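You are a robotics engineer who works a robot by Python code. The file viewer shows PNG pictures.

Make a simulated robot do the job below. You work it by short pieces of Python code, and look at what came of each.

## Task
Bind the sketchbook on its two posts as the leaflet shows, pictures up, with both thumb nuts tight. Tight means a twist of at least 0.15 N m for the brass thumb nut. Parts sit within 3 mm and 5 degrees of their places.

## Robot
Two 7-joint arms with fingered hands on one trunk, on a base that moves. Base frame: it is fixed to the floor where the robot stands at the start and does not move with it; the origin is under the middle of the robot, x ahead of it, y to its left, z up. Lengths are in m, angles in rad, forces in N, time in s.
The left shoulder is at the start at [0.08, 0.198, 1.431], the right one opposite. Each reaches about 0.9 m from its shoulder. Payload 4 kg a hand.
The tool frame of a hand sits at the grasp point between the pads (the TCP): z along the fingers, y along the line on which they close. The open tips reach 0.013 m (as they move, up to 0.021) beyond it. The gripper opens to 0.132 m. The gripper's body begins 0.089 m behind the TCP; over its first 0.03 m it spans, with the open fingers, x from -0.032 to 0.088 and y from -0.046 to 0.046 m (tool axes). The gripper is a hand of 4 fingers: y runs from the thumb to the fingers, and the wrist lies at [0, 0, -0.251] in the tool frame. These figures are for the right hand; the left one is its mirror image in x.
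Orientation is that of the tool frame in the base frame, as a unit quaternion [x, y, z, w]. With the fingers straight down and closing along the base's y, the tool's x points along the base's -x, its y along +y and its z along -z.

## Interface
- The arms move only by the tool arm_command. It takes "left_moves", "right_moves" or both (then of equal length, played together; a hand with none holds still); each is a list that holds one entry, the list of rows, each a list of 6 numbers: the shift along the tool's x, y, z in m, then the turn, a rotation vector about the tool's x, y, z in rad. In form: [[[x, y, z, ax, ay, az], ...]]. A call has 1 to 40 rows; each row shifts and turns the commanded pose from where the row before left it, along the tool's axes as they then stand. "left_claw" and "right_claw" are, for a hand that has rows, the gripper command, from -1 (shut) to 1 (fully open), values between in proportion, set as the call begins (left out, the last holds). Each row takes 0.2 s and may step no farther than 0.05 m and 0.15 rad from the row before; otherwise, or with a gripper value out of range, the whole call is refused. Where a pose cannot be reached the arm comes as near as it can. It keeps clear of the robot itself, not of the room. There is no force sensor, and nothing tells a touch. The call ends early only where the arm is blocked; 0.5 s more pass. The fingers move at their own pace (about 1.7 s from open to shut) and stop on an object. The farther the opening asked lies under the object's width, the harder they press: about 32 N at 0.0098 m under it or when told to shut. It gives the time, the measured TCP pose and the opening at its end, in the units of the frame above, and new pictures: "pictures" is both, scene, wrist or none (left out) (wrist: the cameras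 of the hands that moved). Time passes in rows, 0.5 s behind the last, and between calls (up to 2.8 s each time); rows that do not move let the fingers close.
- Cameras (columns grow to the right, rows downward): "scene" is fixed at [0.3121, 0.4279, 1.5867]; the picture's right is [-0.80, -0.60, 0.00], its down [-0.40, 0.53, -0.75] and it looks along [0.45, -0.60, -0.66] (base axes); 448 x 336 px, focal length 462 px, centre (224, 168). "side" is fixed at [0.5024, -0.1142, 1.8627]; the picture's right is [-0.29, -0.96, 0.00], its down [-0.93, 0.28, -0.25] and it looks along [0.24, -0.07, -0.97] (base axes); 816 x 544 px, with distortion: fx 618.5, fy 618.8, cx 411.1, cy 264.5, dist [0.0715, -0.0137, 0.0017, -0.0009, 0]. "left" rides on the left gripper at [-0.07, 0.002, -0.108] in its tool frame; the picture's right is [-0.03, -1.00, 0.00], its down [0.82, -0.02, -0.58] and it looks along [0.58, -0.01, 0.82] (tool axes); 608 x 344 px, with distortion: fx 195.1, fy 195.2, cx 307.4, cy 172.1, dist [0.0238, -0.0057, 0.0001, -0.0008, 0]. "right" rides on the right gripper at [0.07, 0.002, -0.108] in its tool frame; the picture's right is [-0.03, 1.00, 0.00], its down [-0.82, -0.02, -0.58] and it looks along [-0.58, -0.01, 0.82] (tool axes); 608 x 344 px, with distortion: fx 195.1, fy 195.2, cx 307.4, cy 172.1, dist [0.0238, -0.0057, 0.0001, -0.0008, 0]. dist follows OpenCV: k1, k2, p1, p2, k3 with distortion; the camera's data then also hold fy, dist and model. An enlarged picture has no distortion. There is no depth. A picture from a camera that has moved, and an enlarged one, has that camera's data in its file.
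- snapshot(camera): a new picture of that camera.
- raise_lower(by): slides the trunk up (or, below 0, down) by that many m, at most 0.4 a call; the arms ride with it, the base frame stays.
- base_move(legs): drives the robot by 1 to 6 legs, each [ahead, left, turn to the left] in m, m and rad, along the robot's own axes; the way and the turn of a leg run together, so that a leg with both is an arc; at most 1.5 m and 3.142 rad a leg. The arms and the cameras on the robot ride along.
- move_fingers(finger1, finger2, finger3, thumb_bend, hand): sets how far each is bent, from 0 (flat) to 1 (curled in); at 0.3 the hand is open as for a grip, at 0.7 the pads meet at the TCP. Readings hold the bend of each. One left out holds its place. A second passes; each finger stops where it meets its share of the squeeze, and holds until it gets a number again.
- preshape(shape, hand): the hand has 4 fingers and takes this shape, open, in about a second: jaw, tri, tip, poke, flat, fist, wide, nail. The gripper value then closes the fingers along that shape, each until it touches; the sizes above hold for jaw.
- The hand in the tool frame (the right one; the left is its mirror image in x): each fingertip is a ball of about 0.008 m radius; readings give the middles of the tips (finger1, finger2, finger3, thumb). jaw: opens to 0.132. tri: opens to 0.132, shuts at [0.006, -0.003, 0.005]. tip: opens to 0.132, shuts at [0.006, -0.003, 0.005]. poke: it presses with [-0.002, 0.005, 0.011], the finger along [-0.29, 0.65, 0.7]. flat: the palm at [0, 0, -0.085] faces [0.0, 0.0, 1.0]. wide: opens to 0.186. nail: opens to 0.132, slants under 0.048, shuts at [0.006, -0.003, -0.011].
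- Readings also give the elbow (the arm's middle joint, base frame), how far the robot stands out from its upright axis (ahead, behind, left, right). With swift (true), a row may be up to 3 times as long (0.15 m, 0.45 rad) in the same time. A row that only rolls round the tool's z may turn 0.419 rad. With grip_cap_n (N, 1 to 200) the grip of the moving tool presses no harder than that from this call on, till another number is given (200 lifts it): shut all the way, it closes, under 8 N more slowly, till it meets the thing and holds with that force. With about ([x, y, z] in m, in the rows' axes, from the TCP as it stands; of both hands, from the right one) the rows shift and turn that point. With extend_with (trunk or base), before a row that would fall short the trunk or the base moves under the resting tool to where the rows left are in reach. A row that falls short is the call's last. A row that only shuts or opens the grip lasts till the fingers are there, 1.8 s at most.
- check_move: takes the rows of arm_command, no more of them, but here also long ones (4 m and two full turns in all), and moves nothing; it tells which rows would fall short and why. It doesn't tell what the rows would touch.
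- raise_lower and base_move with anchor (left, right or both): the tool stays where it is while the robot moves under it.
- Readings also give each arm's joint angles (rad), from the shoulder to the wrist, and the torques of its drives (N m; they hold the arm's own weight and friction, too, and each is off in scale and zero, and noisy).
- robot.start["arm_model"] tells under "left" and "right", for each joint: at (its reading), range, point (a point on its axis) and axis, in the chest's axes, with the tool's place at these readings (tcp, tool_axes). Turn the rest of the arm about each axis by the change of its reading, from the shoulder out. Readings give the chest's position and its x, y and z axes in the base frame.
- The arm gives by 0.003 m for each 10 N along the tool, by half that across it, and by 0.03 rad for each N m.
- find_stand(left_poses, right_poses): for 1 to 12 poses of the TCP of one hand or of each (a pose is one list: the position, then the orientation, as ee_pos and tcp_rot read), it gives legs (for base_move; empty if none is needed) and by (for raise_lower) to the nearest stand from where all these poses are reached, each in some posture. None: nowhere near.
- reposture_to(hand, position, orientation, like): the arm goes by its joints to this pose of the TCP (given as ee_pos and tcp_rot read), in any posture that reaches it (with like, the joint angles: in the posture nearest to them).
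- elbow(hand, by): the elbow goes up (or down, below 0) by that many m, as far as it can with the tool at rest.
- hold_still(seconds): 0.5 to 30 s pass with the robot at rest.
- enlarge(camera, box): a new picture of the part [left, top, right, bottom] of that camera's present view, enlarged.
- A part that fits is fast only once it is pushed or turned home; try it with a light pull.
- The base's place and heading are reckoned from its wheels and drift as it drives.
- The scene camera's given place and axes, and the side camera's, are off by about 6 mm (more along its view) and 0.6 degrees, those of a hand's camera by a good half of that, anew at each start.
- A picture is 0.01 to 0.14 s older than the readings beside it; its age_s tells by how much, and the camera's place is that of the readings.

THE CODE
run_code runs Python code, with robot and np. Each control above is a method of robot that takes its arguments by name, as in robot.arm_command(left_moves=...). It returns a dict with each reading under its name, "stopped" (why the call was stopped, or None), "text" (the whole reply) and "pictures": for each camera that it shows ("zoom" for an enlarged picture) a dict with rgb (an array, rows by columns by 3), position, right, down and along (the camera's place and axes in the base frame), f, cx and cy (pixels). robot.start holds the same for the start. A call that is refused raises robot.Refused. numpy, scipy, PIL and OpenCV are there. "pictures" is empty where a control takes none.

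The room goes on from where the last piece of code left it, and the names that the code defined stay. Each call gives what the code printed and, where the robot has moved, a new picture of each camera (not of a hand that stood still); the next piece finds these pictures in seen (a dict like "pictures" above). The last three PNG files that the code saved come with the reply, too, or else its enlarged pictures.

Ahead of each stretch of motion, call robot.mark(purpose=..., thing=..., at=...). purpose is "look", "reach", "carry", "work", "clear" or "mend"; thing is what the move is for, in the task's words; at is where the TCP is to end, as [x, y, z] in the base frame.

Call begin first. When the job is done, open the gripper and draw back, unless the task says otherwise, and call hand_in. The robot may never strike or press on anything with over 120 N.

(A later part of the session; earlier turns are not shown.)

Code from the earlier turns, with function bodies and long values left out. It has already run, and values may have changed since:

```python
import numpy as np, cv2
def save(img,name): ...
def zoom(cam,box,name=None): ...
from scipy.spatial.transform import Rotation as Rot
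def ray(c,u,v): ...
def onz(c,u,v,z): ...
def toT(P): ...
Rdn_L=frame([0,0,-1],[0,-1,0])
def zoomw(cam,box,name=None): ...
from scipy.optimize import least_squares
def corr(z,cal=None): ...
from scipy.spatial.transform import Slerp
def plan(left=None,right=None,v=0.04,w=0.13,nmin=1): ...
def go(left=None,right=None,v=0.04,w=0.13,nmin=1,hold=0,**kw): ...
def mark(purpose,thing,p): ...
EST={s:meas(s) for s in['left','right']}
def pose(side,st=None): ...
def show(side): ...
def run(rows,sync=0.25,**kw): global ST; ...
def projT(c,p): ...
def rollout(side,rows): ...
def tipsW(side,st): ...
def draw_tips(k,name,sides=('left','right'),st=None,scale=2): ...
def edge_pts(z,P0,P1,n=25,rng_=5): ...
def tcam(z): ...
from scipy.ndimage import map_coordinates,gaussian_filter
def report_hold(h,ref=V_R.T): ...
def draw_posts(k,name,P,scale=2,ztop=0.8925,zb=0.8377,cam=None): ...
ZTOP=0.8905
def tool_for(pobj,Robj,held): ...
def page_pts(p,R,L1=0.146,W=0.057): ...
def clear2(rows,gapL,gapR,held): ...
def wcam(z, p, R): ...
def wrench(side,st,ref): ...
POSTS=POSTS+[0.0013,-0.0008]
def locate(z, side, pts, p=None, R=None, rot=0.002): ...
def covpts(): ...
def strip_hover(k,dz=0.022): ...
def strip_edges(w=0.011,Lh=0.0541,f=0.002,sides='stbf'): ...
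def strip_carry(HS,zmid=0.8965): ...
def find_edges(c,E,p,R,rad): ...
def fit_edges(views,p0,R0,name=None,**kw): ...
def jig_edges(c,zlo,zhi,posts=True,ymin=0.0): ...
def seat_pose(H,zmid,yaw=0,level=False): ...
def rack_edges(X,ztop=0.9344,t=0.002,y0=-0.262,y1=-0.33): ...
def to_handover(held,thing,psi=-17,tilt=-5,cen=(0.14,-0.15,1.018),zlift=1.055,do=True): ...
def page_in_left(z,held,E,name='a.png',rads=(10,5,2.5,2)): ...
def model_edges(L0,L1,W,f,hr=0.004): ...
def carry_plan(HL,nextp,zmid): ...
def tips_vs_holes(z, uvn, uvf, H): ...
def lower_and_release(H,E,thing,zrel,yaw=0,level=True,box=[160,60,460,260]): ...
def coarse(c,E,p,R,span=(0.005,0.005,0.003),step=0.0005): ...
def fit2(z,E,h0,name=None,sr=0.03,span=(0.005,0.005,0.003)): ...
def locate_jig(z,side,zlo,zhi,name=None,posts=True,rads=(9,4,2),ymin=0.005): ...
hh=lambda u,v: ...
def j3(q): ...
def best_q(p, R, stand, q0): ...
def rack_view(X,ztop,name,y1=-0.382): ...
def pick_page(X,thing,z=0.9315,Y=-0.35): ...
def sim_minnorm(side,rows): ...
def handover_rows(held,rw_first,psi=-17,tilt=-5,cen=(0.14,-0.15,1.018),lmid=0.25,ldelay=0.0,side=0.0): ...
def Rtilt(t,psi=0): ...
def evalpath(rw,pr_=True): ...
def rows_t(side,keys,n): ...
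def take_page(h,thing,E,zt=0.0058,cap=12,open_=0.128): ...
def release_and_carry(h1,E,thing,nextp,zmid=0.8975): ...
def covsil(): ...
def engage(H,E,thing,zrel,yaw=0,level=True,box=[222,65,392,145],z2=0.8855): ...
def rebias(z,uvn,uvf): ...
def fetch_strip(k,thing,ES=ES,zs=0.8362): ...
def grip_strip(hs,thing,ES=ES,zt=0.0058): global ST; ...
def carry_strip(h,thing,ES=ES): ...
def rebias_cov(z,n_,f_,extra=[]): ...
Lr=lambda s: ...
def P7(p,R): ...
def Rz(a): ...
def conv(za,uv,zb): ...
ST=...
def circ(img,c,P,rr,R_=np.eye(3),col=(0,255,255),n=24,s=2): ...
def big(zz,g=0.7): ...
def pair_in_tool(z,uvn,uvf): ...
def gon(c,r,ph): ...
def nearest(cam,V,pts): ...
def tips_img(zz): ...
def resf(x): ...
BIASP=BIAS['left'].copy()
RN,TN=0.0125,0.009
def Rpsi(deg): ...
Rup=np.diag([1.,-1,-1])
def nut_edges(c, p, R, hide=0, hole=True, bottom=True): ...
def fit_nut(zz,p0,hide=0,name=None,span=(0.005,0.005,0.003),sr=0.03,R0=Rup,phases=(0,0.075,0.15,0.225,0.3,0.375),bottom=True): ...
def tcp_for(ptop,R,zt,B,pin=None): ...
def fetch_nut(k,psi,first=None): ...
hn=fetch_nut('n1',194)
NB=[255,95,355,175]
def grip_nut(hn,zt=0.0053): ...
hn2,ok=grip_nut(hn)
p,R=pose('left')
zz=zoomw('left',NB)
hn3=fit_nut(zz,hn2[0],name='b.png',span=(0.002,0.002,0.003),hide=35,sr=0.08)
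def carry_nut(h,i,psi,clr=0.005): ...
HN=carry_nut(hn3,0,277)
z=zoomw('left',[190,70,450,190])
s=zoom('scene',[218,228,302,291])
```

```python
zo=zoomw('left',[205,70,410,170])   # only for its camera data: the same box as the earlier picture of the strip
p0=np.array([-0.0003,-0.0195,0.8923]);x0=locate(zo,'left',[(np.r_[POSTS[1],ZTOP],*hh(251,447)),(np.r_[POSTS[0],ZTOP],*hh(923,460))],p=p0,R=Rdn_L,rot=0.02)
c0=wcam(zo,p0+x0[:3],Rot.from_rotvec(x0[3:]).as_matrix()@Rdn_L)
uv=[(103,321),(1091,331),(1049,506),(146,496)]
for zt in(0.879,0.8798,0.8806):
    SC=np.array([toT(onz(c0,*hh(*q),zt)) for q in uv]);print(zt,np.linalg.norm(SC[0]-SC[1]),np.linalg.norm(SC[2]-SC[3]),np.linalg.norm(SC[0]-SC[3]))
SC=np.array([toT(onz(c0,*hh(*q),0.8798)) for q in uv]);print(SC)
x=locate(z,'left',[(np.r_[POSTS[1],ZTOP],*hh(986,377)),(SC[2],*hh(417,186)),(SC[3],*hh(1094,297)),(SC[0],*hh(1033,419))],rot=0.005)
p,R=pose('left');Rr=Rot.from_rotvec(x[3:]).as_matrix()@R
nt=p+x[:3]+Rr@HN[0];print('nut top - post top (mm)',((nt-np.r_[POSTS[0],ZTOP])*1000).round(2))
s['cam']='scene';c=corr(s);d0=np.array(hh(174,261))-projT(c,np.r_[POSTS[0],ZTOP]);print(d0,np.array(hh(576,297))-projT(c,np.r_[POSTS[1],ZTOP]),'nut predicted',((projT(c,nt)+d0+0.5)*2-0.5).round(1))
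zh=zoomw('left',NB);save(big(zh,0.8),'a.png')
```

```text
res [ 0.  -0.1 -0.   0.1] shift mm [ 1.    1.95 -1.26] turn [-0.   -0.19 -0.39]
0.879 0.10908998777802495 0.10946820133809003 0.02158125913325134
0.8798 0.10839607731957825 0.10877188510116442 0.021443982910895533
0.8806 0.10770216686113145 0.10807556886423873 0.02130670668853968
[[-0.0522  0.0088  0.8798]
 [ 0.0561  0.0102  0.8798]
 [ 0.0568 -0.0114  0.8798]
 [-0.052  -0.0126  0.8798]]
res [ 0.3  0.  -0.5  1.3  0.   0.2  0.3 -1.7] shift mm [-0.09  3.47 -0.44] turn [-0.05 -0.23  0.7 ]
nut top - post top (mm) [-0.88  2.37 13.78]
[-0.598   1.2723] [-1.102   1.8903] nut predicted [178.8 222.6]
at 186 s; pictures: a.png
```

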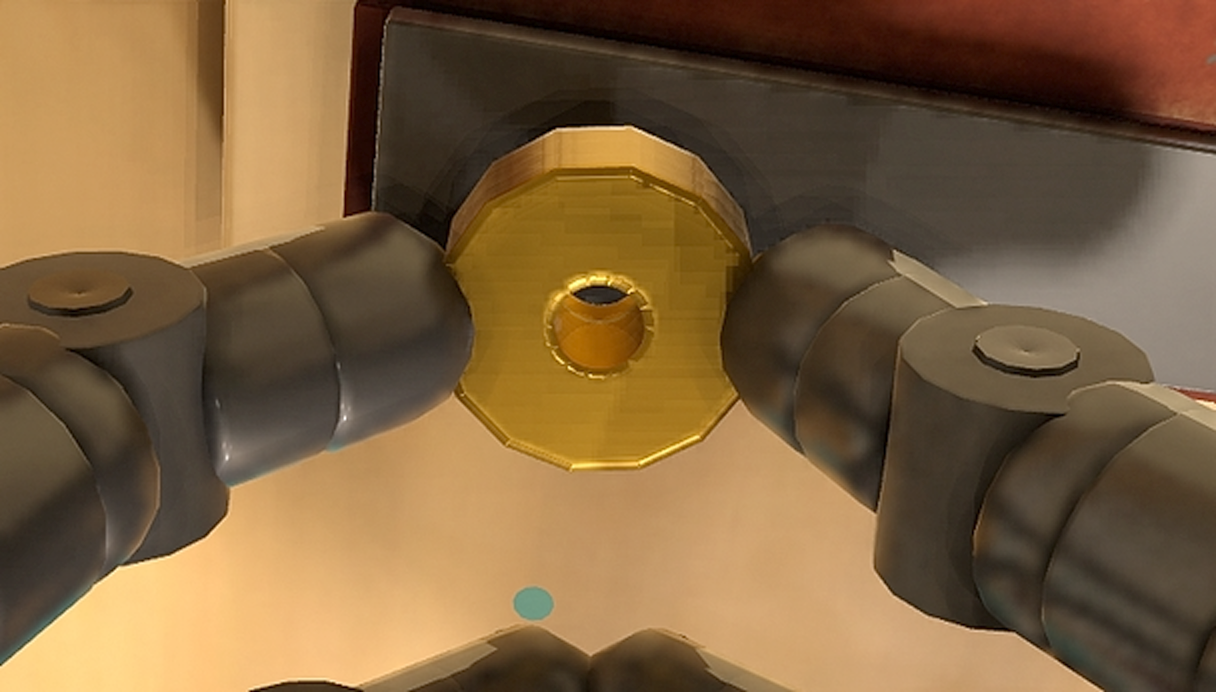

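```python
def nut_pts(zz,top,bot,p0,sr=0.03):
    c=tcam(zz)
    def f(x):
        R=Rot.from_rotvec([x[4],x[5],0]).as_matrix()@Rup
        return np.r_[nearest(c,x[:3]+gon([0,0,0],RN,x[3])@R.T,top)/0.6,nearest(c,x[:3]+gon([0,0,-TN],RN,x[3])@R.T,bot)/0.6,x[4:]/sr]
    b=min((least_squares(f,[*p0,ph,0,0],x_scale=[.001]*3+[.1]*3) for ph in(0,.1,.2,.3,.4)),key=lambda s:s.cost)
    print('nut',(b.x[:3]*1000).round(2),'phase',(-np.degrees(b.x[3])%(360/14)).round(1),'tilt',np.degrees(b.x[4:]).round(1),'rms',np.sqrt(2*b.cost/len(b.fun)).round(2));return b.x
xn=nut_pts(zh,[(570,471),(645,468),(706,443),(743,398),(506,447),(457,398)],[(556,128),(631,126),(695,155),(738,209),(492,163),(455,221)],HN[0])
HN=(xn[:3],HN[1])
s2=zoom('scene',[222,238,256,264]);s2['cam']='scene';save(big(s2,0.8),'a.png')
nt=p+x[:3]+Rr@HN[0];print('nut top - post top (mm)',((nt-np.r_[POSTS[0],ZTOP])*1000).round(2),((projT(c,nt)+d0+0.5)*2-0.5).round(1))
```

```text
nut [-18.36   0.23   4.55] phase 8.0 tilt [ 2.4 -3.2] rms 1.99
nut top - post top (mm) [-0.65  2.48 14.94] [177.6 218.8]
at 186 s; pictures: a.png
```

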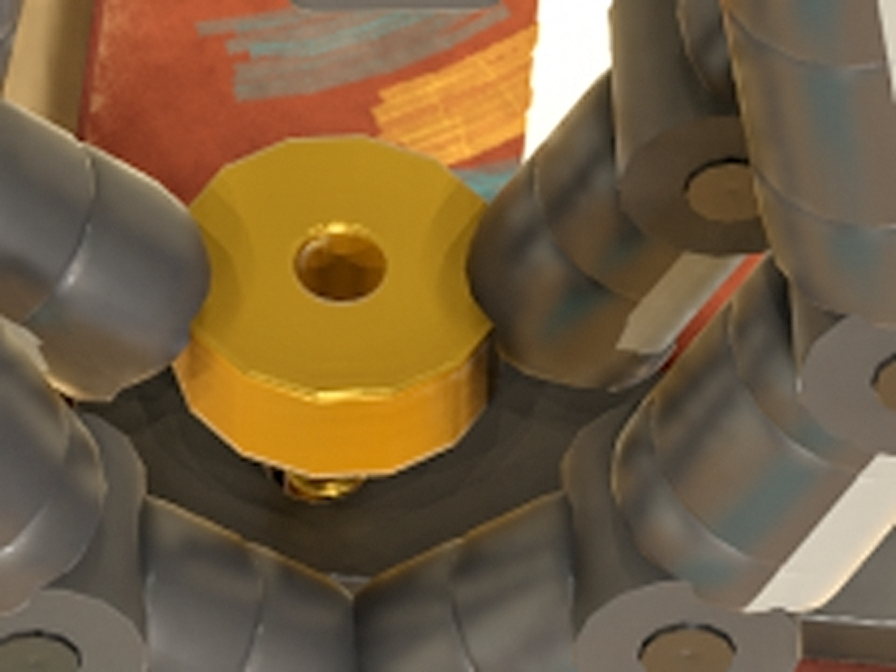

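```python
p,R=pose('left');t=p+[0.001,-0.0019,-0.005]
mark('carry','brass thumb nut',t-[0,0,0.004]);go(left=[(t,R)],v=0.004,sync=0);print(ST['left_fingertips'])
z=zoomw('left',[190,70,450,190]);save(big(z,0.8),'a.png')
zh=zoomw('left',NB);save(big(zh,0.8),'b.png')
s2=zoom('scene',[222,238,256,264]);s2['cam']='scene';save(big(s2,0.8),'c.png')
```

```text
left p [0.0334 0.0156 0.9058] d [-1.5  0.9  0.4] dR [ 0.22 -0.13  0.24] gap 0.0142 q [-0.466, -0.421, 0.799, 1.67, 1.885, 2.815, 2.695]
[[-0.0186, 0.017, 0.0034], [0.0179, 0.0048, 0.0041], [0.0183, -0.0051, 0.0039], [-0.0187, -0.0176, 0.0062]]
at 187 s; pictures: scene, left, side, a.png, b.png, c.png
```

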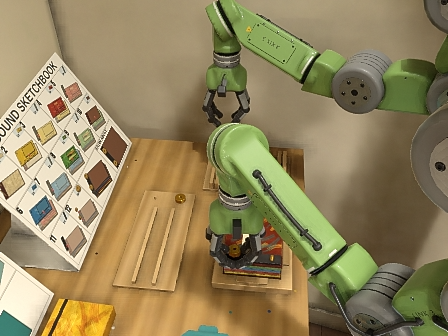

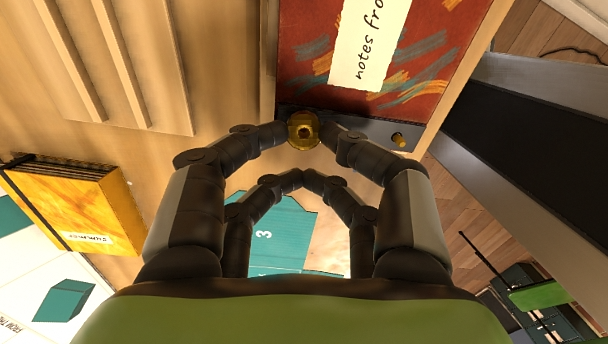

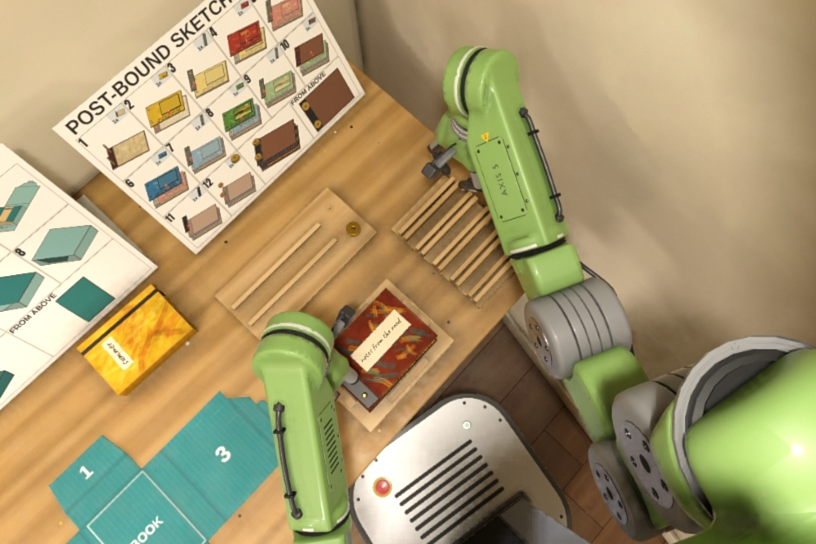

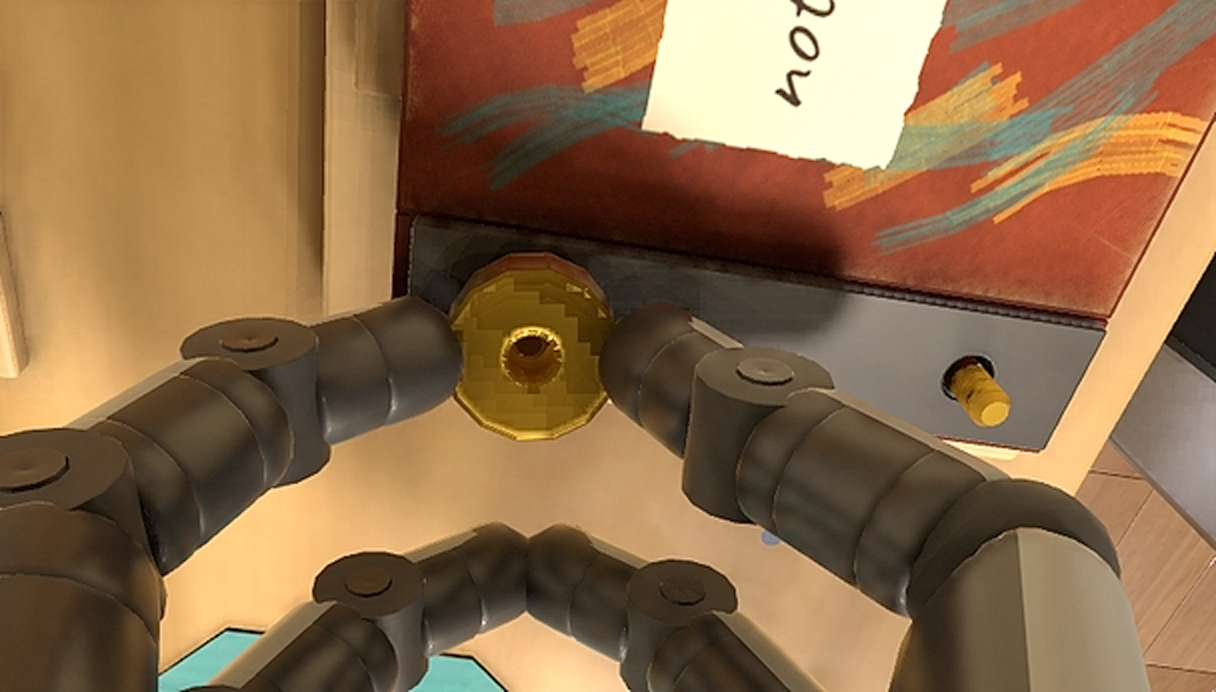

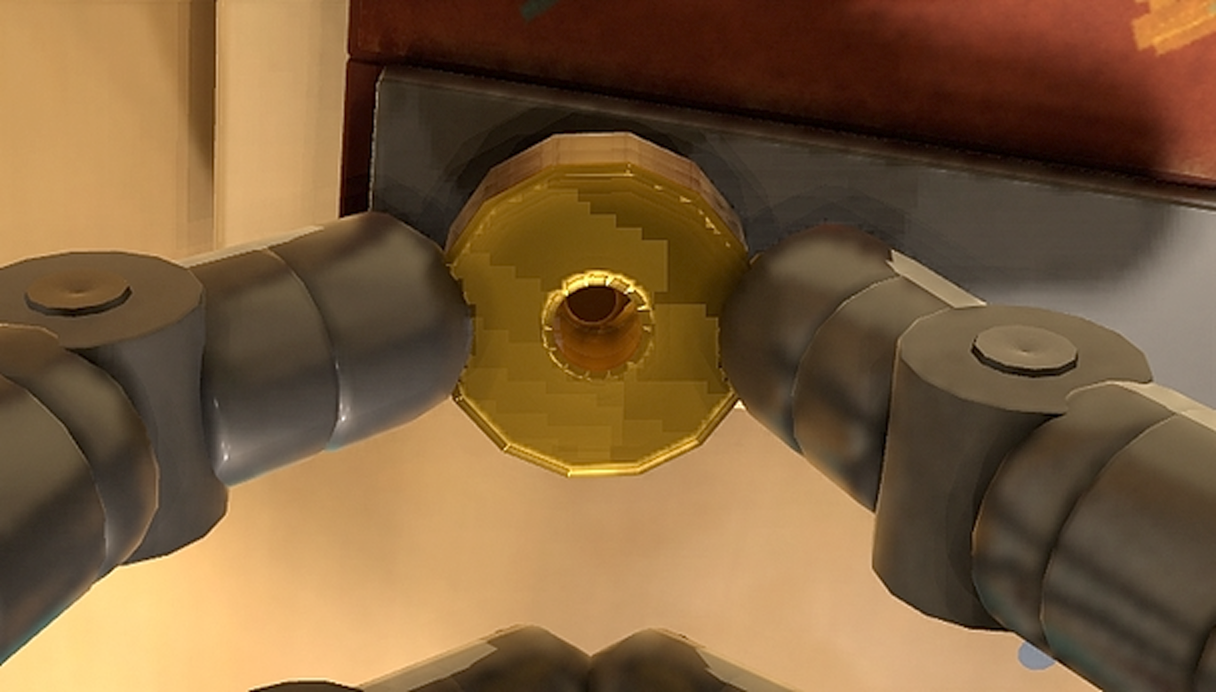

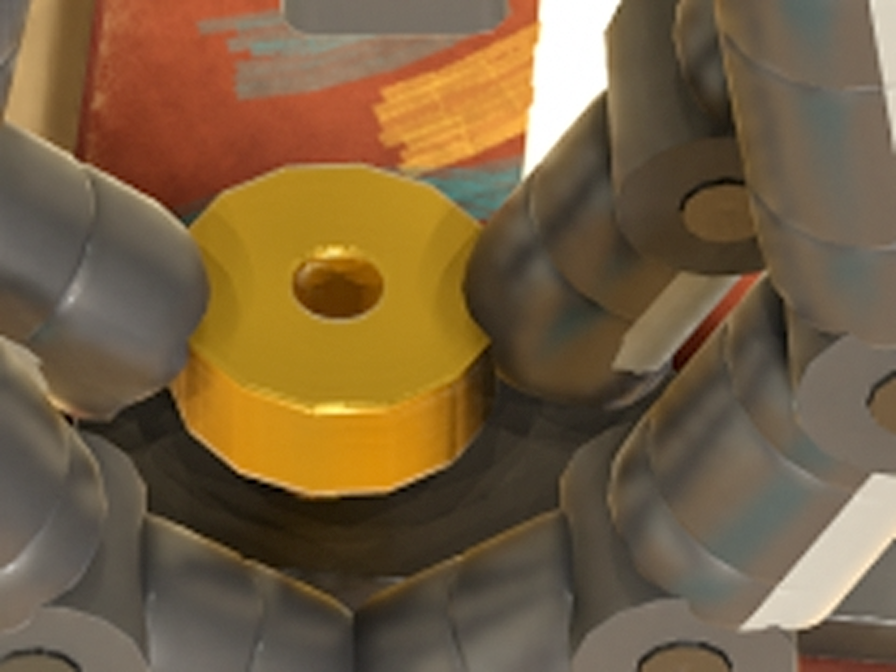

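```python
x=locate(z,'left',[(np.r_[POSTS[1],ZTOP],*hh(994,412)),(SC[2],*hh(413,216)),(SC[3],*hh(1106,329)),(SC[0],*hh(1043,451))],rot=0.005)
p,R=pose('left');Rr=Rot.from_rotvec(x[3:]).as_matrix()@R
xn=nut_pts(zh,[(568,477),(641,473),(703,447),(742,401),(503,452),(457,404)],[(553,134),(628,131),(692,158),(736,211),(490,168),(452,226)],HN[0],sr=0.15)
nt=p+x[:3]+Rr@xn[:3];print('nut top - post top (mm)',((nt-np.r_[POSTS[0],ZTOP])*1000).round(2))
cwz=wcam(zh,p+x[:3],Rr);print('post tip expected at',((projT(cwz,np.r_[POSTS[0],ZTOP])+0.5)*2-0.5).round(1))
c2=corr(s2);dd=conv_=None
o,d=ray(c,*hh(174,261));u0=projT(c2,toT(o+d*0.8));print('post top in s2',((u0+0.5)*2-0.5).round(1),'nut predicted',((projT(c2,nt)-projT(c2,np.r_[POSTS[0],ZTOP])+u0+0.5)*2-0.5).round(1))
zq=zoomw('left',[288,118,320,140]);save(big(zq,0.55),'a.png');print(ST['left_joint torques'])
```

```text
res [ 0.8 -0.2 -0.6  1.4 -0.1  0.2 -0.1 -1.7] shift mm [-0.8   2.6  -1.46] turn [-0.03 -0.32  0.76]
nut [-18.1    0.41   4.21] phase 7.7 tilt [ 2.5 -3.5] rms 1.71
nut top - post top (mm) [-0.19 -0.    9.26]
post tip expected at [593.7 288.1]
post top in s2 [326.2 373.3] nut predicted [330.7 293.6]
[-0.73, 6.07, 11.04, 6.26, 0.24, 0.22, -0.02]
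at 187 s; pictures: a.png
```

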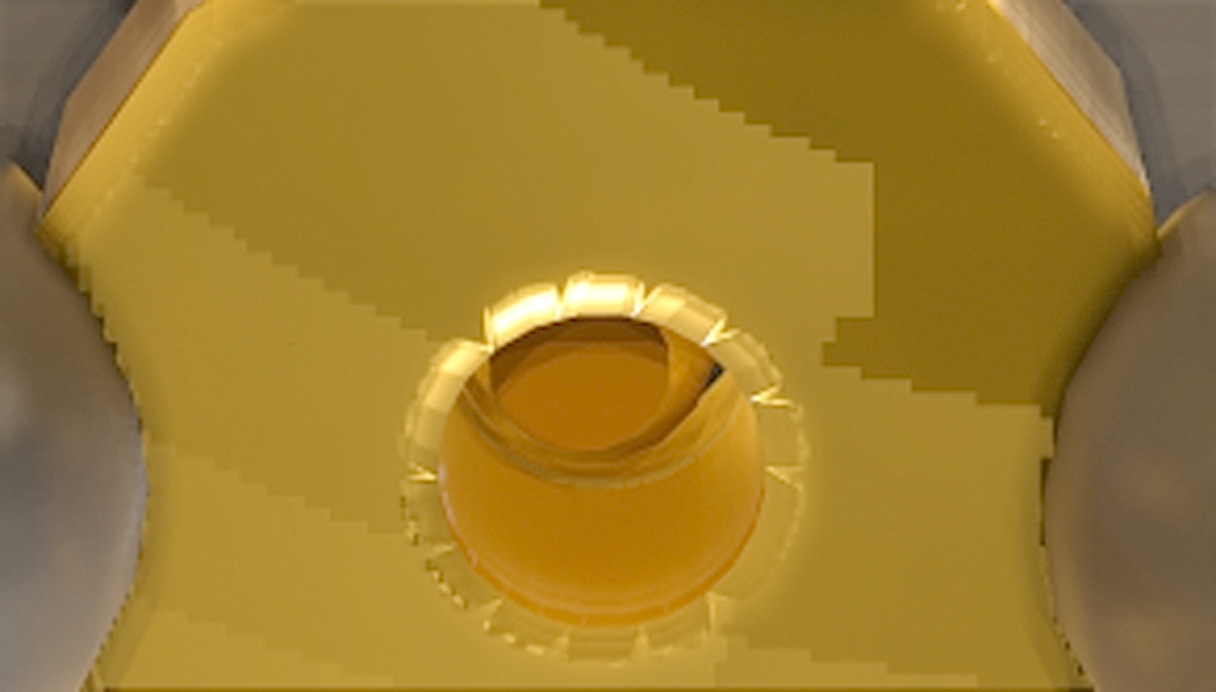

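```python
def look3():
    global z,zh,s2
    z=zoomw('left',[190,70,450,190]);save(big(z,0.8),'a.png')
    zh=zoomw('left',NB);save(big(zh,0.7),'b.png')
    s2=zoom('scene',[222,238,256,264]);s2['cam']='scene';save(big(s2,0.8),'c.png')
p,R=pose('left');t=p+[0.0004,0.0007,-0.002];ref=ST
mark('carry','brass thumb nut',t);go(left=[(t,R)],v=0.002,sync=0);print(ST['left_fingertips'],wrench('left',ST,ref));look3()
```

```text
left p [0.0337 0.0172 0.9017] d [-1.7  1.8 -1.7] dR [ 0.06 -0.1   0.24] gap 0.0142 q [-0.466, -0.412, 0.78, 1.679, 1.895, 2.803, 2.705]
[[-0.0186, 0.018, 0.0049], [0.0179, 0.0048, 0.0041], [0.0183, -0.0051, 0.0039], [-0.0177, -0.0171, 0.0047]] [-0.8962  0.2278 -1.0765]
at 188 s; pictures: scene, side, a.png, b.png, c.png
```

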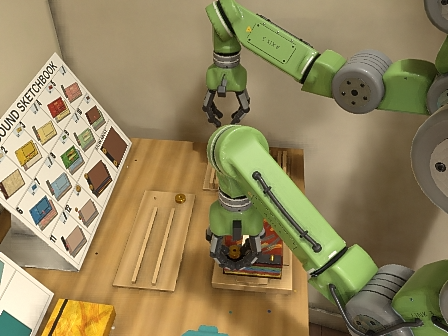

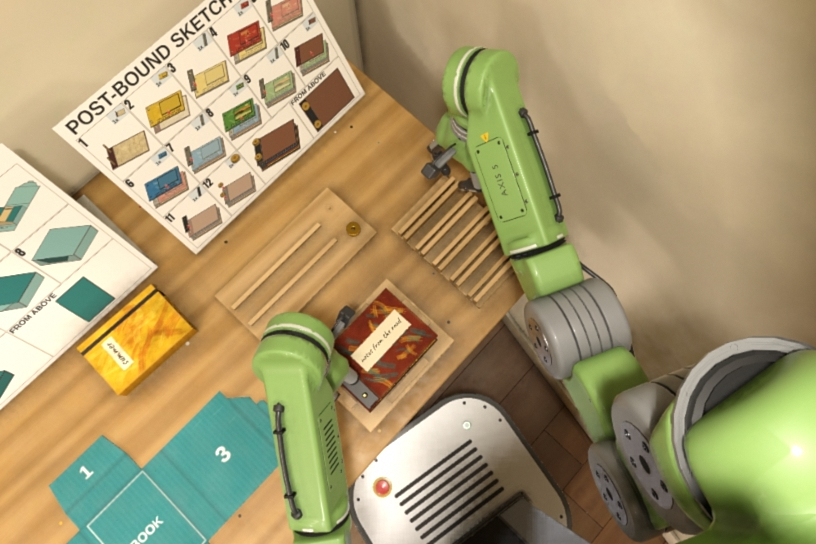

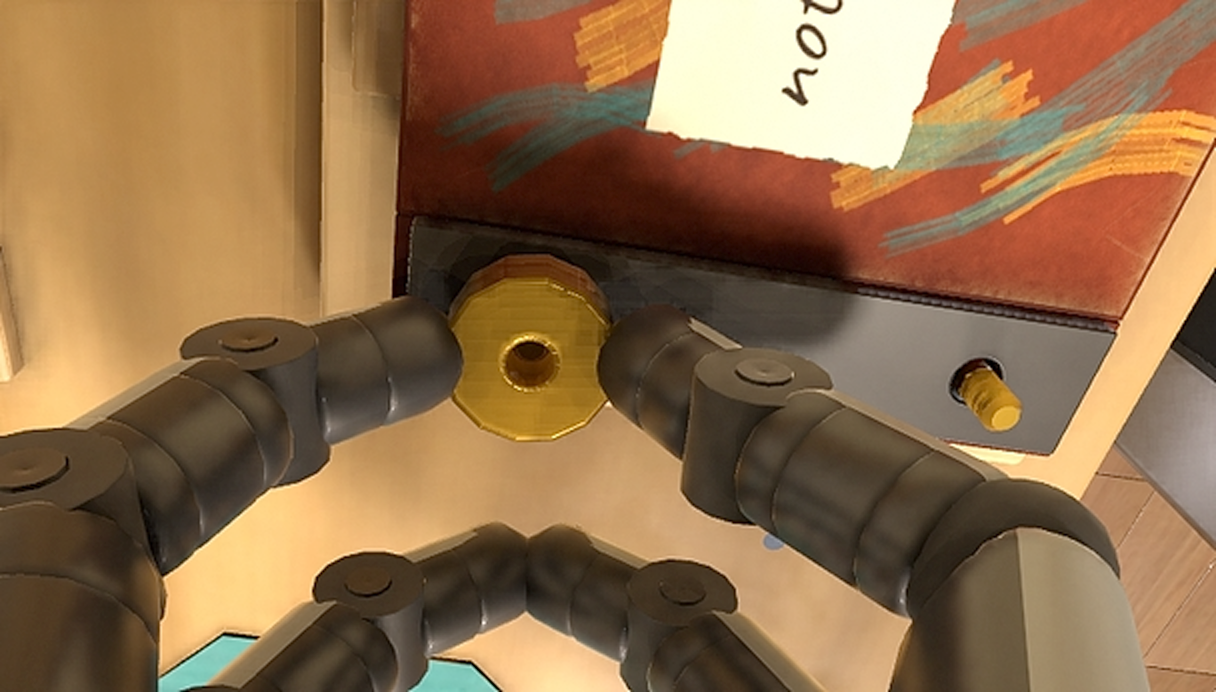

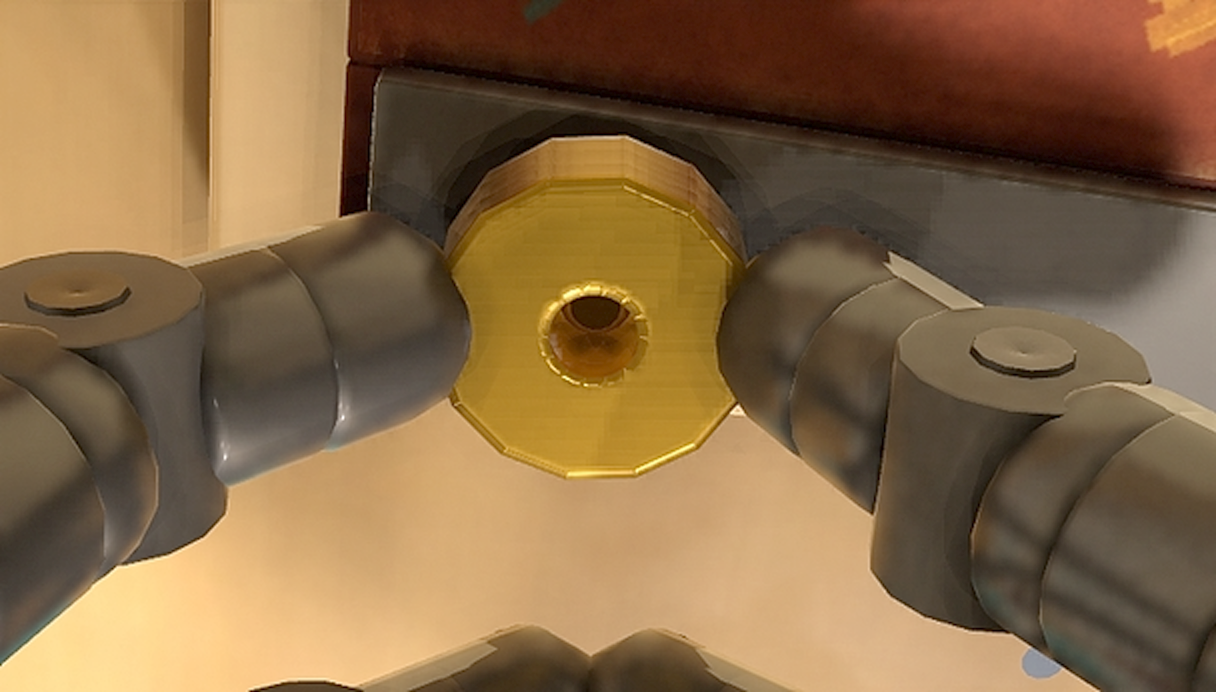

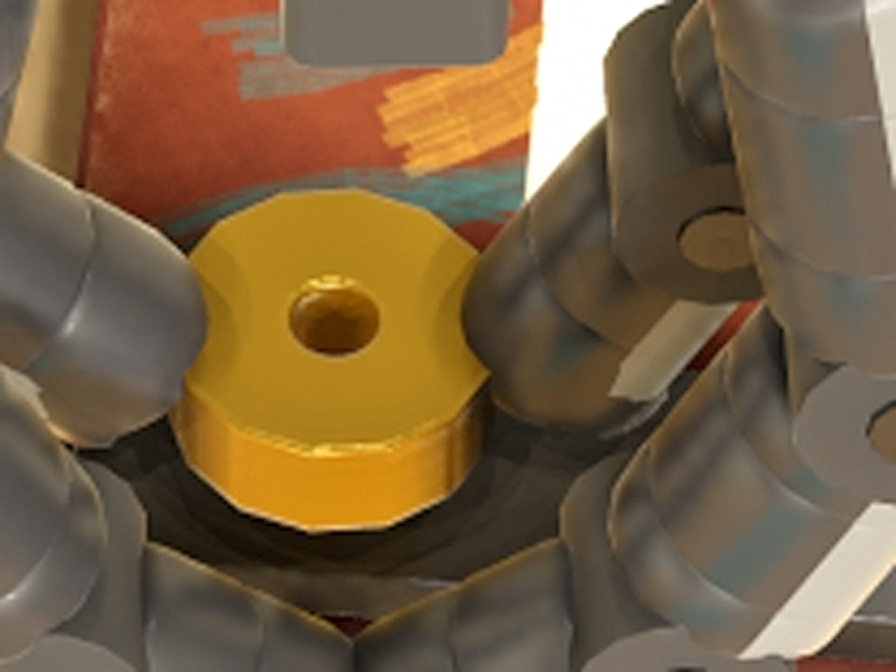

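```python
x=locate(z,'left',[(np.r_[POSTS[1],ZTOP],*hh(1005,415)),(SC[2],*hh(413,216)),(SC[3],*hh(1117,331)),(SC[0],*hh(1054,454))],rot=0.005)
p,R=pose('left');Rr=Rot.from_rotvec(x[3:]).as_matrix()@R
xn=nut_pts(zh,[(567,478),(637,477),(700,449),(740,404),(502,455),(455,408)],[(552,138),(626,135),(690,163),(734,215),(488,172),(450,230)],HN[0],sr=0.15)
nt=p+x[:3]+Rr@xn[:3];print('nut top - post top (mm)',((nt-np.r_[POSTS[0],ZTOP])*1000).round(2))
print('post axis in tool',Rr.T@(np.r_[POSTS[0],nt[2]]-p-x[:3]))
print(((projT(c2,nt)-projT(c2,np.r_[POSTS[0],ZTOP])+u0+0.5)*2-0.5).round(1))
hq=fit_nut(zh,xn[:3],span=(0.001,0.001,0.002),hide=35,sr=0.02)
def roll_rows(ang,ax,n,dz=0):
    # rows of the TCP for a turn about the tool's z through the point ax
    a=ang/n;d=np.array(ax)-Rz(a)@np.array(ax);return [[float(d[0]),float(d[1]),dz/n,0,0,a]]*n
r=robot.check_move(left_moves=[roll_rows(5.55,[-0.018,0,0],37,0.001)]);print(r['text'][:600]);print(ST['left_joint torques'])
```

```text
res [ 0.6 -0.1 -0.5  1.5  0.4 -0.  -0.5 -1.5] shift mm [-0.88  2.68 -1.93] turn [-0.05 -0.31  0.74]
nut [-17.62   0.47   4.57] phase 8.3 tilt [ 1.4 -3.8] rms 1.49
nut top - post top (mm) [0.11 1.25 6.43]
post axis in tool [-0.0189  0.0002  0.0046]
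[324.5 331.2]
nut top in tool [-17.68   0.45   5.66] tilt [-0.  -0.4] phase 9.3 score 0.76
every row is in reach
left fingertips at the last pose, as now bent (base frame): [[0.631, -0.006, 0.897], [0.593, -0.012, 0.898], [0.591, -0.021, 0.898], [0.624, -0.04, 0.897]]
[-0.15, 6.96, 11.35, 6.95, 0.56, 0.34, -0.08]
at 188 s; pictures: scene, side
```

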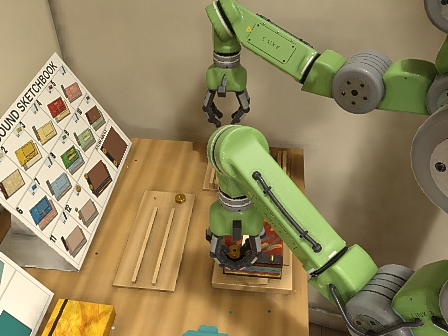

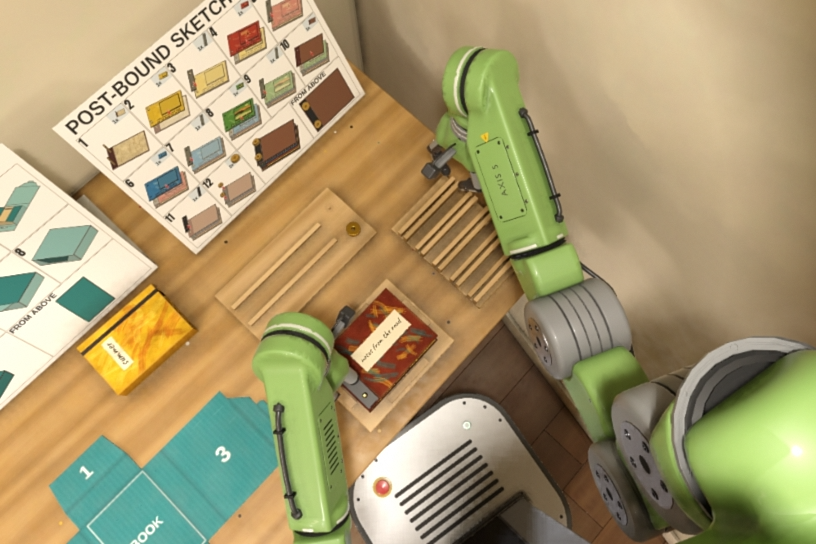

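```python
AX=np.array([-0.0179,0.0004,0.0])
def run_about(rows,ax=None,**kw):
    global ST
    ax=AX if ax is None else np.array(ax)
    ST=robot.arm_command(left_moves=[rows],about=[float(v) for v in ax],**kw)
    p,R=EST['left'];c_=p+R@ax
    for x in rows: c_=c_+R@np.array(x[:3]);R=R@Rot.from_rotvec(x[3:]).as_matrix()
    EST['left']=(c_-R@ax,R);show('left');print('  t',ST['clock'],'torques',ST['left_joint torques'],'tips',ST['left_fingertips'][0],ST['left_fingertips'][3])
    if ST['stopped']: print('STOPPED',ST['stopped'])
    return ST
def psi_now():
    R=pose('left')[1];return np.degrees(np.arctan2(-R[1,0],-R[0,0]))%360
def end_of(ang,dz=0):
    p,R=pose('left');R2=R@Rz(ang);return p+R@AX-R2@AX-[0,0,dz]
def rolls(ang,rate):
    n=int(np.ceil(abs(ang)/rate-1e-9));return [[0,0,0,0,0,ang/n]]*n
def scn(name='c.png',box=[218,228,302,291]):
    s=zoom('scene',box);s['cam']='scene';save(big(s,0.85),name);return s
mark('work','brass thumb nut',end_of(np.radians(187),0.0015))
run_about([[0,0,0.00075,0,0,0]]*2+[[0,0,0,0,0,0.1]]+rolls(np.radians(187)-0.1,0.22));print(psi_now())
z=zoomw('left',[185,70,430,190]);save(big(z,0.8),'a.png');zh=zoomw('left',NB);save(big(zh,0.7),'b.png');s=scn()
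```

```text
Traceback (most recent call last):
  File "code145", line 20, in <module>
    run_about([[0,0,0.00075,0,0,0]]*2+[[0,0,0,0,0,0.1]]+rolls(np.radians(187)-0.1,0.22));print(psi_now())
    ~~~~~~~~~^^^^^^^^^^^^^^^^^^^^^^^^^^^^^^^^^^^^^^^^^^^^^^^^^^^^^^^^^^^^^^^^^^^^^^^^^^^
  File "code145", line 5, in run_about
    ST=robot.arm_command(left_moves=[rows],about=[float(v) for v in ax],**kw)
Refused: row 4 steps farther than a row can; nothing moved
at 188 s; pictures: scene, side
```

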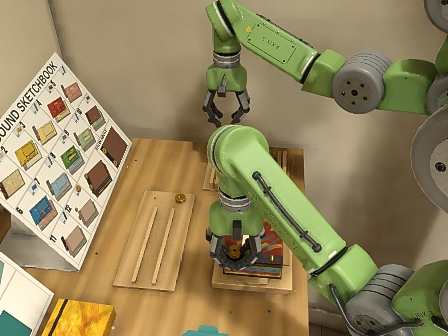

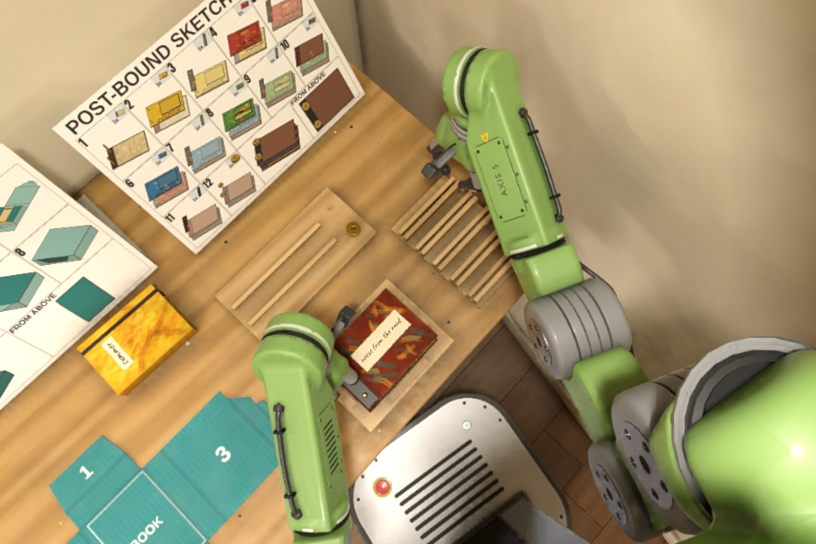

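```python
mark('work','brass thumb nut',end_of(np.radians(187),0.0015))
run_about([[0,0,0.00075,0,0,0]]*2+rolls(np.radians(187),0.149));print(psi_now())
z=zoomw('left',[185,70,430,190]);save(big(z,0.8),'a.png');zh=zoomw('left',NB);save(big(zh,0.7),'b.png');s=scn()
```

```text
left p [ 0.0365 -0.02    0.9015] d [-1.8  0.2 -0.4] dR [ 0.17 -0.3  -0.14] gap 0.0139 q [-0.543, -0.595, 1.276, 1.19, 2.239, 2.382, -0.145]
  t 193.4 torques [-0.34, 7.47, 13.15, 7.46, 0.15, -0.37, -0.18] tips [-0.0178, 0.0185, 0.0043] [-0.0192, -0.0161, 0.0044]
90.00000000000003
at 193 s; pictures: scene, left, side, a.png, b.png, c.png
```

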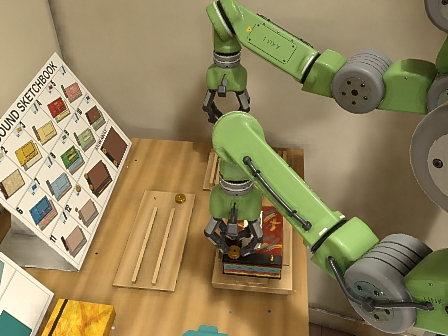

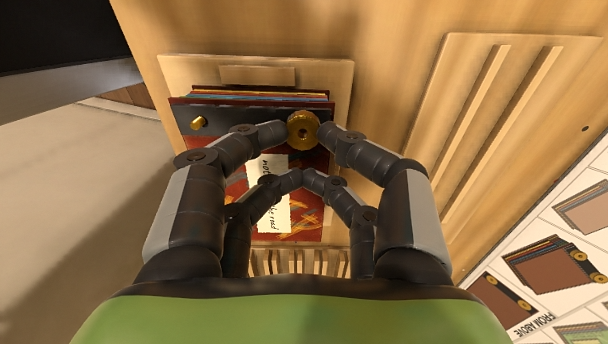

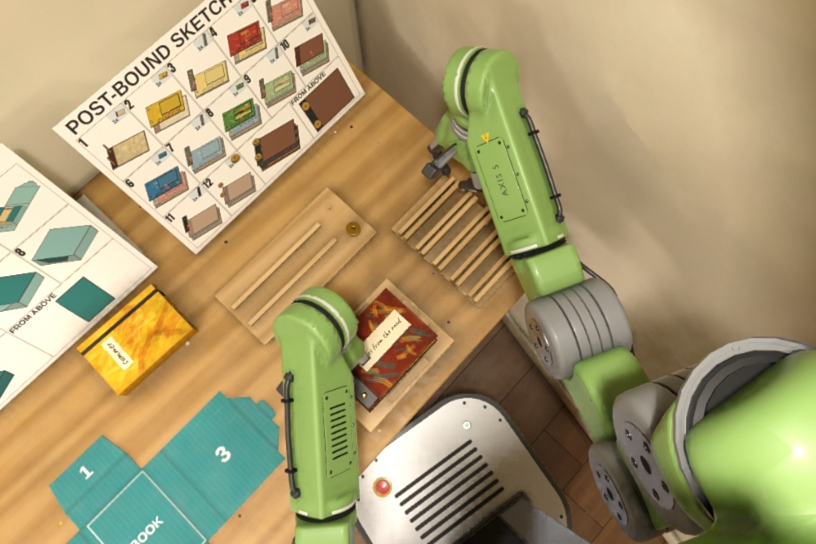

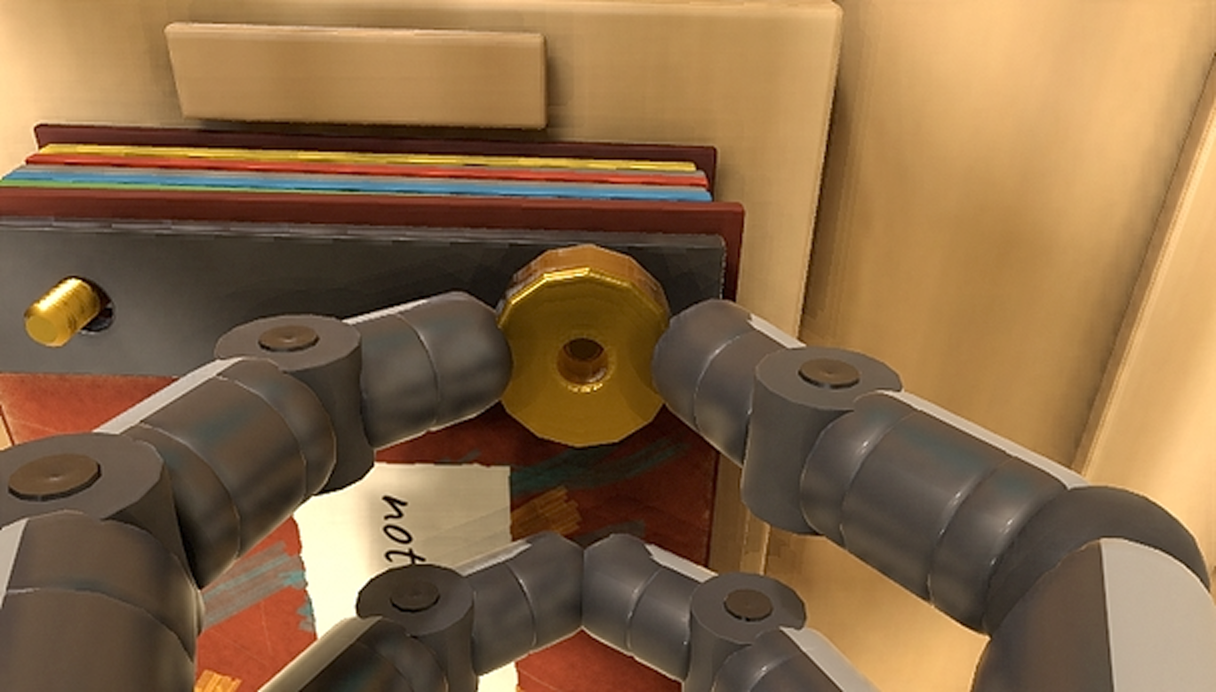

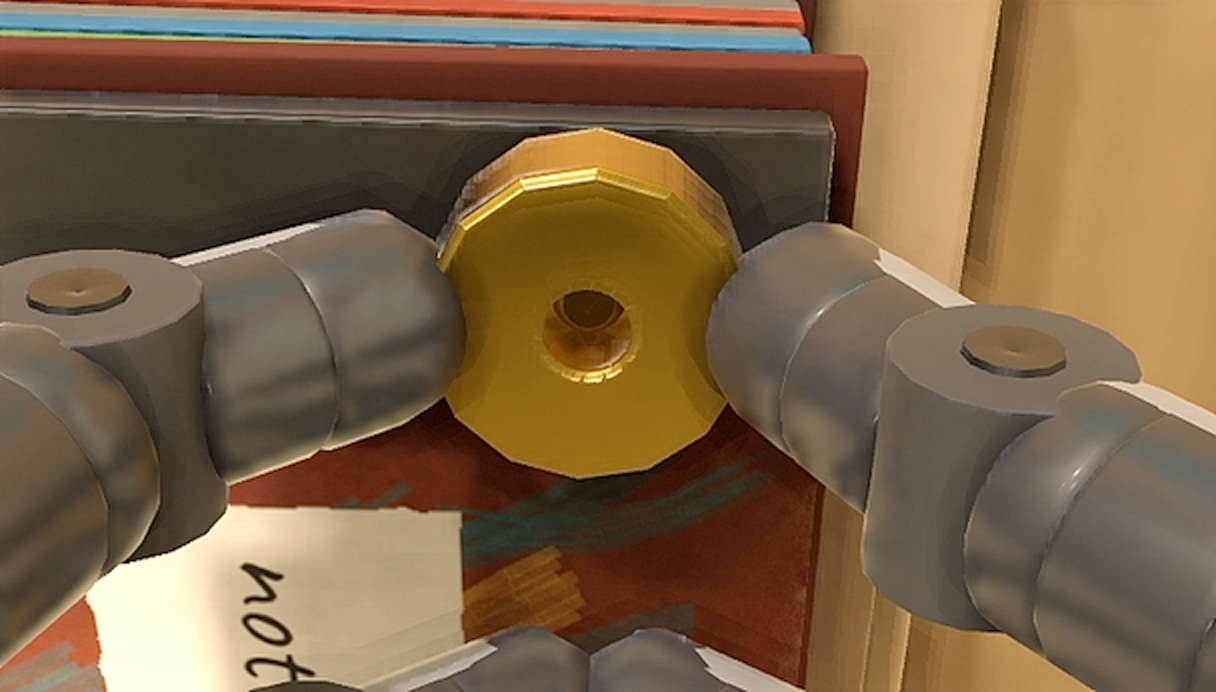

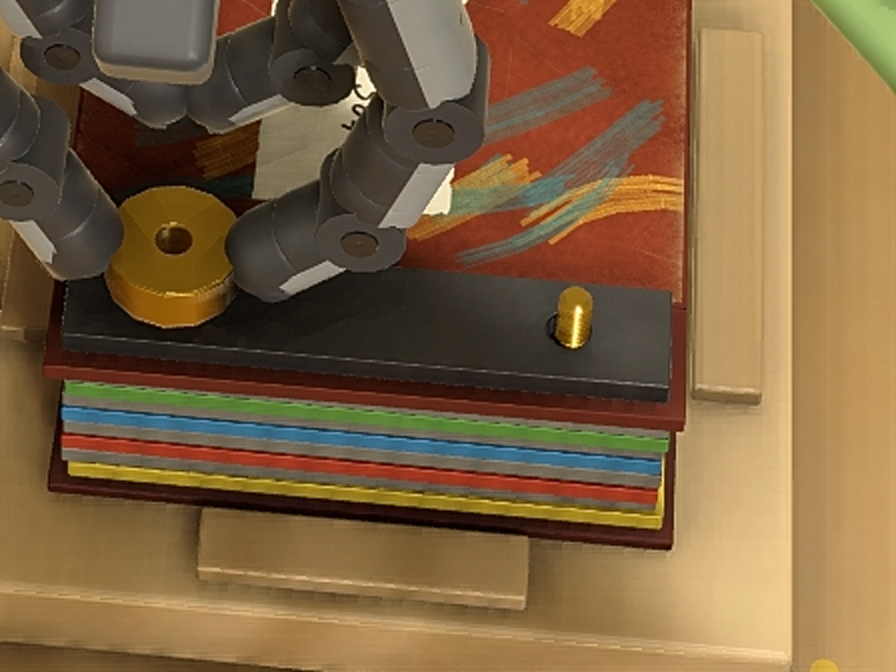

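```python
SB=[[222,240,256,266],[260,243,294,269]]
PT=[None,None]
def post_ref(i,s,uv):
    c=corr(s);PT[i]=toT(onz(c,*hh(*uv),ZTOP))
post_ref(0,s,(174,261));post_ref(1,s,(576,297));print(PT)
def nut_height(i,name='c.png',z0=None):
    # nut top over the post's tip, from the scene camera, with the nut's axis held on the post
    s=zoom('scene',SB[i]);s['cam']='scene';c=corr(s);best=None
    im=gaussian_filter(s['rgb'].astype(float),(1.0,1.0,0));gx=np.gradient(im,axis=1);gy=np.gradient(im,axis=0)
    o=toT(c['position'])-PT[i];res=[]
    for ph in np.arange(0,0.448,0.03):
        R=Rz(ph);E=nut_edges(c,PT[i],R,0);Q=np.array([e[0] for e in E])@R.T;Tn=np.array([e[1] for e in E])@R.T
        a=projT(c,PT[i]+Q);b=projT(c,PT[i]+Q+1e-4*Tn);d=b-a;d/=np.linalg.norm(d,axis=1)[:,None];N=np.stack([-d[:,1],d[:,0]],1)
        for dx in np.arange(-0.0015,0.00151,0.00025):
            dz=np.arange(-0.004,0.010,0.0001);U=projT(c,(PT[i]+Q[None]+np.stack([0*dz+dx,0*dz,dz],1)[:,None]).reshape(-1,3))
            g=np.stack([map_coordinates(gx[...,k],[U[:,1],U[:,0]],order=1).reshape(len(dz),-1)*N[:,0]+map_coordinates(gy[...,k],[U[:,1],U[:,0]],order=1).reshape(len(dz),-1)*N[:,1] for k in range(3)],-1)
            sc=np.sqrt(np.linalg.norm(g,axis=2)).mean(1);j=sc.argmax();res.append((sc[j],dz[j],dx,ph))
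    sc,dz,dx,ph=max(res);print('nut top over post tip %.2f mm, dx %.2f, phase %.1f, score %.2f'%(dz*1000,dx*1000,np.degrees(ph),sc))
    img=big(s,0.85);R=Rz(ph)
    for e in nut_edges(c,PT[i],R,0):
        u=(projT(c,PT[i]+[dx,0,dz]+R@np.array(e[0]))+0.5)*2-0.5;cv2.circle(img,(int(round(u[0])),int(round(u[1]))),1,(0,255,255),-1)
    if name: save(img,name)
    return dz,ph
nut_height(0,'b.png')
mark('work','brass thumb nut',end_of(2.7,0.0005))
rows=[[0,0,0.00005,0,0,a] for a in [0.15]+[0.3]*8+[0.15]]
run_about(rows,swift=True);print(psi_now())
z=zoomw('left',[185,70,430,190]);save(big(z,0.8),'a.png');nut_height(0,'c.png')
```

```text
[array([ 0.0374, -0.    ,  0.8905]), array([-0.0345,  0.0002,  0.8905])]
nut top over post tip 5.80 mm, dx 0.00, phase 10.3, score 5.63
left p [0.0292 0.0153 0.8991] d [-0.7  1.6 -2.3] dR [-0.16  0.01 -0.3 ] gap 0.0146 q [-0.475, -0.915, 1.639, 1.023, 2.388, 2.166, -2.77]
  t 196.3 torques [0.51, 5.42, 13.56, 6.81, -0.07, -0.44, -0.1] tips [-0.018, 0.0179, 0.0038] [-0.0192, -0.0161, 0.0044]
295.30139531467773
nut top over post tip 5.40 mm, dx 0.00, phase 12.0, score 5.10
at 196 s; pictures: scene, left, side, b.png, a.png, c.png
```

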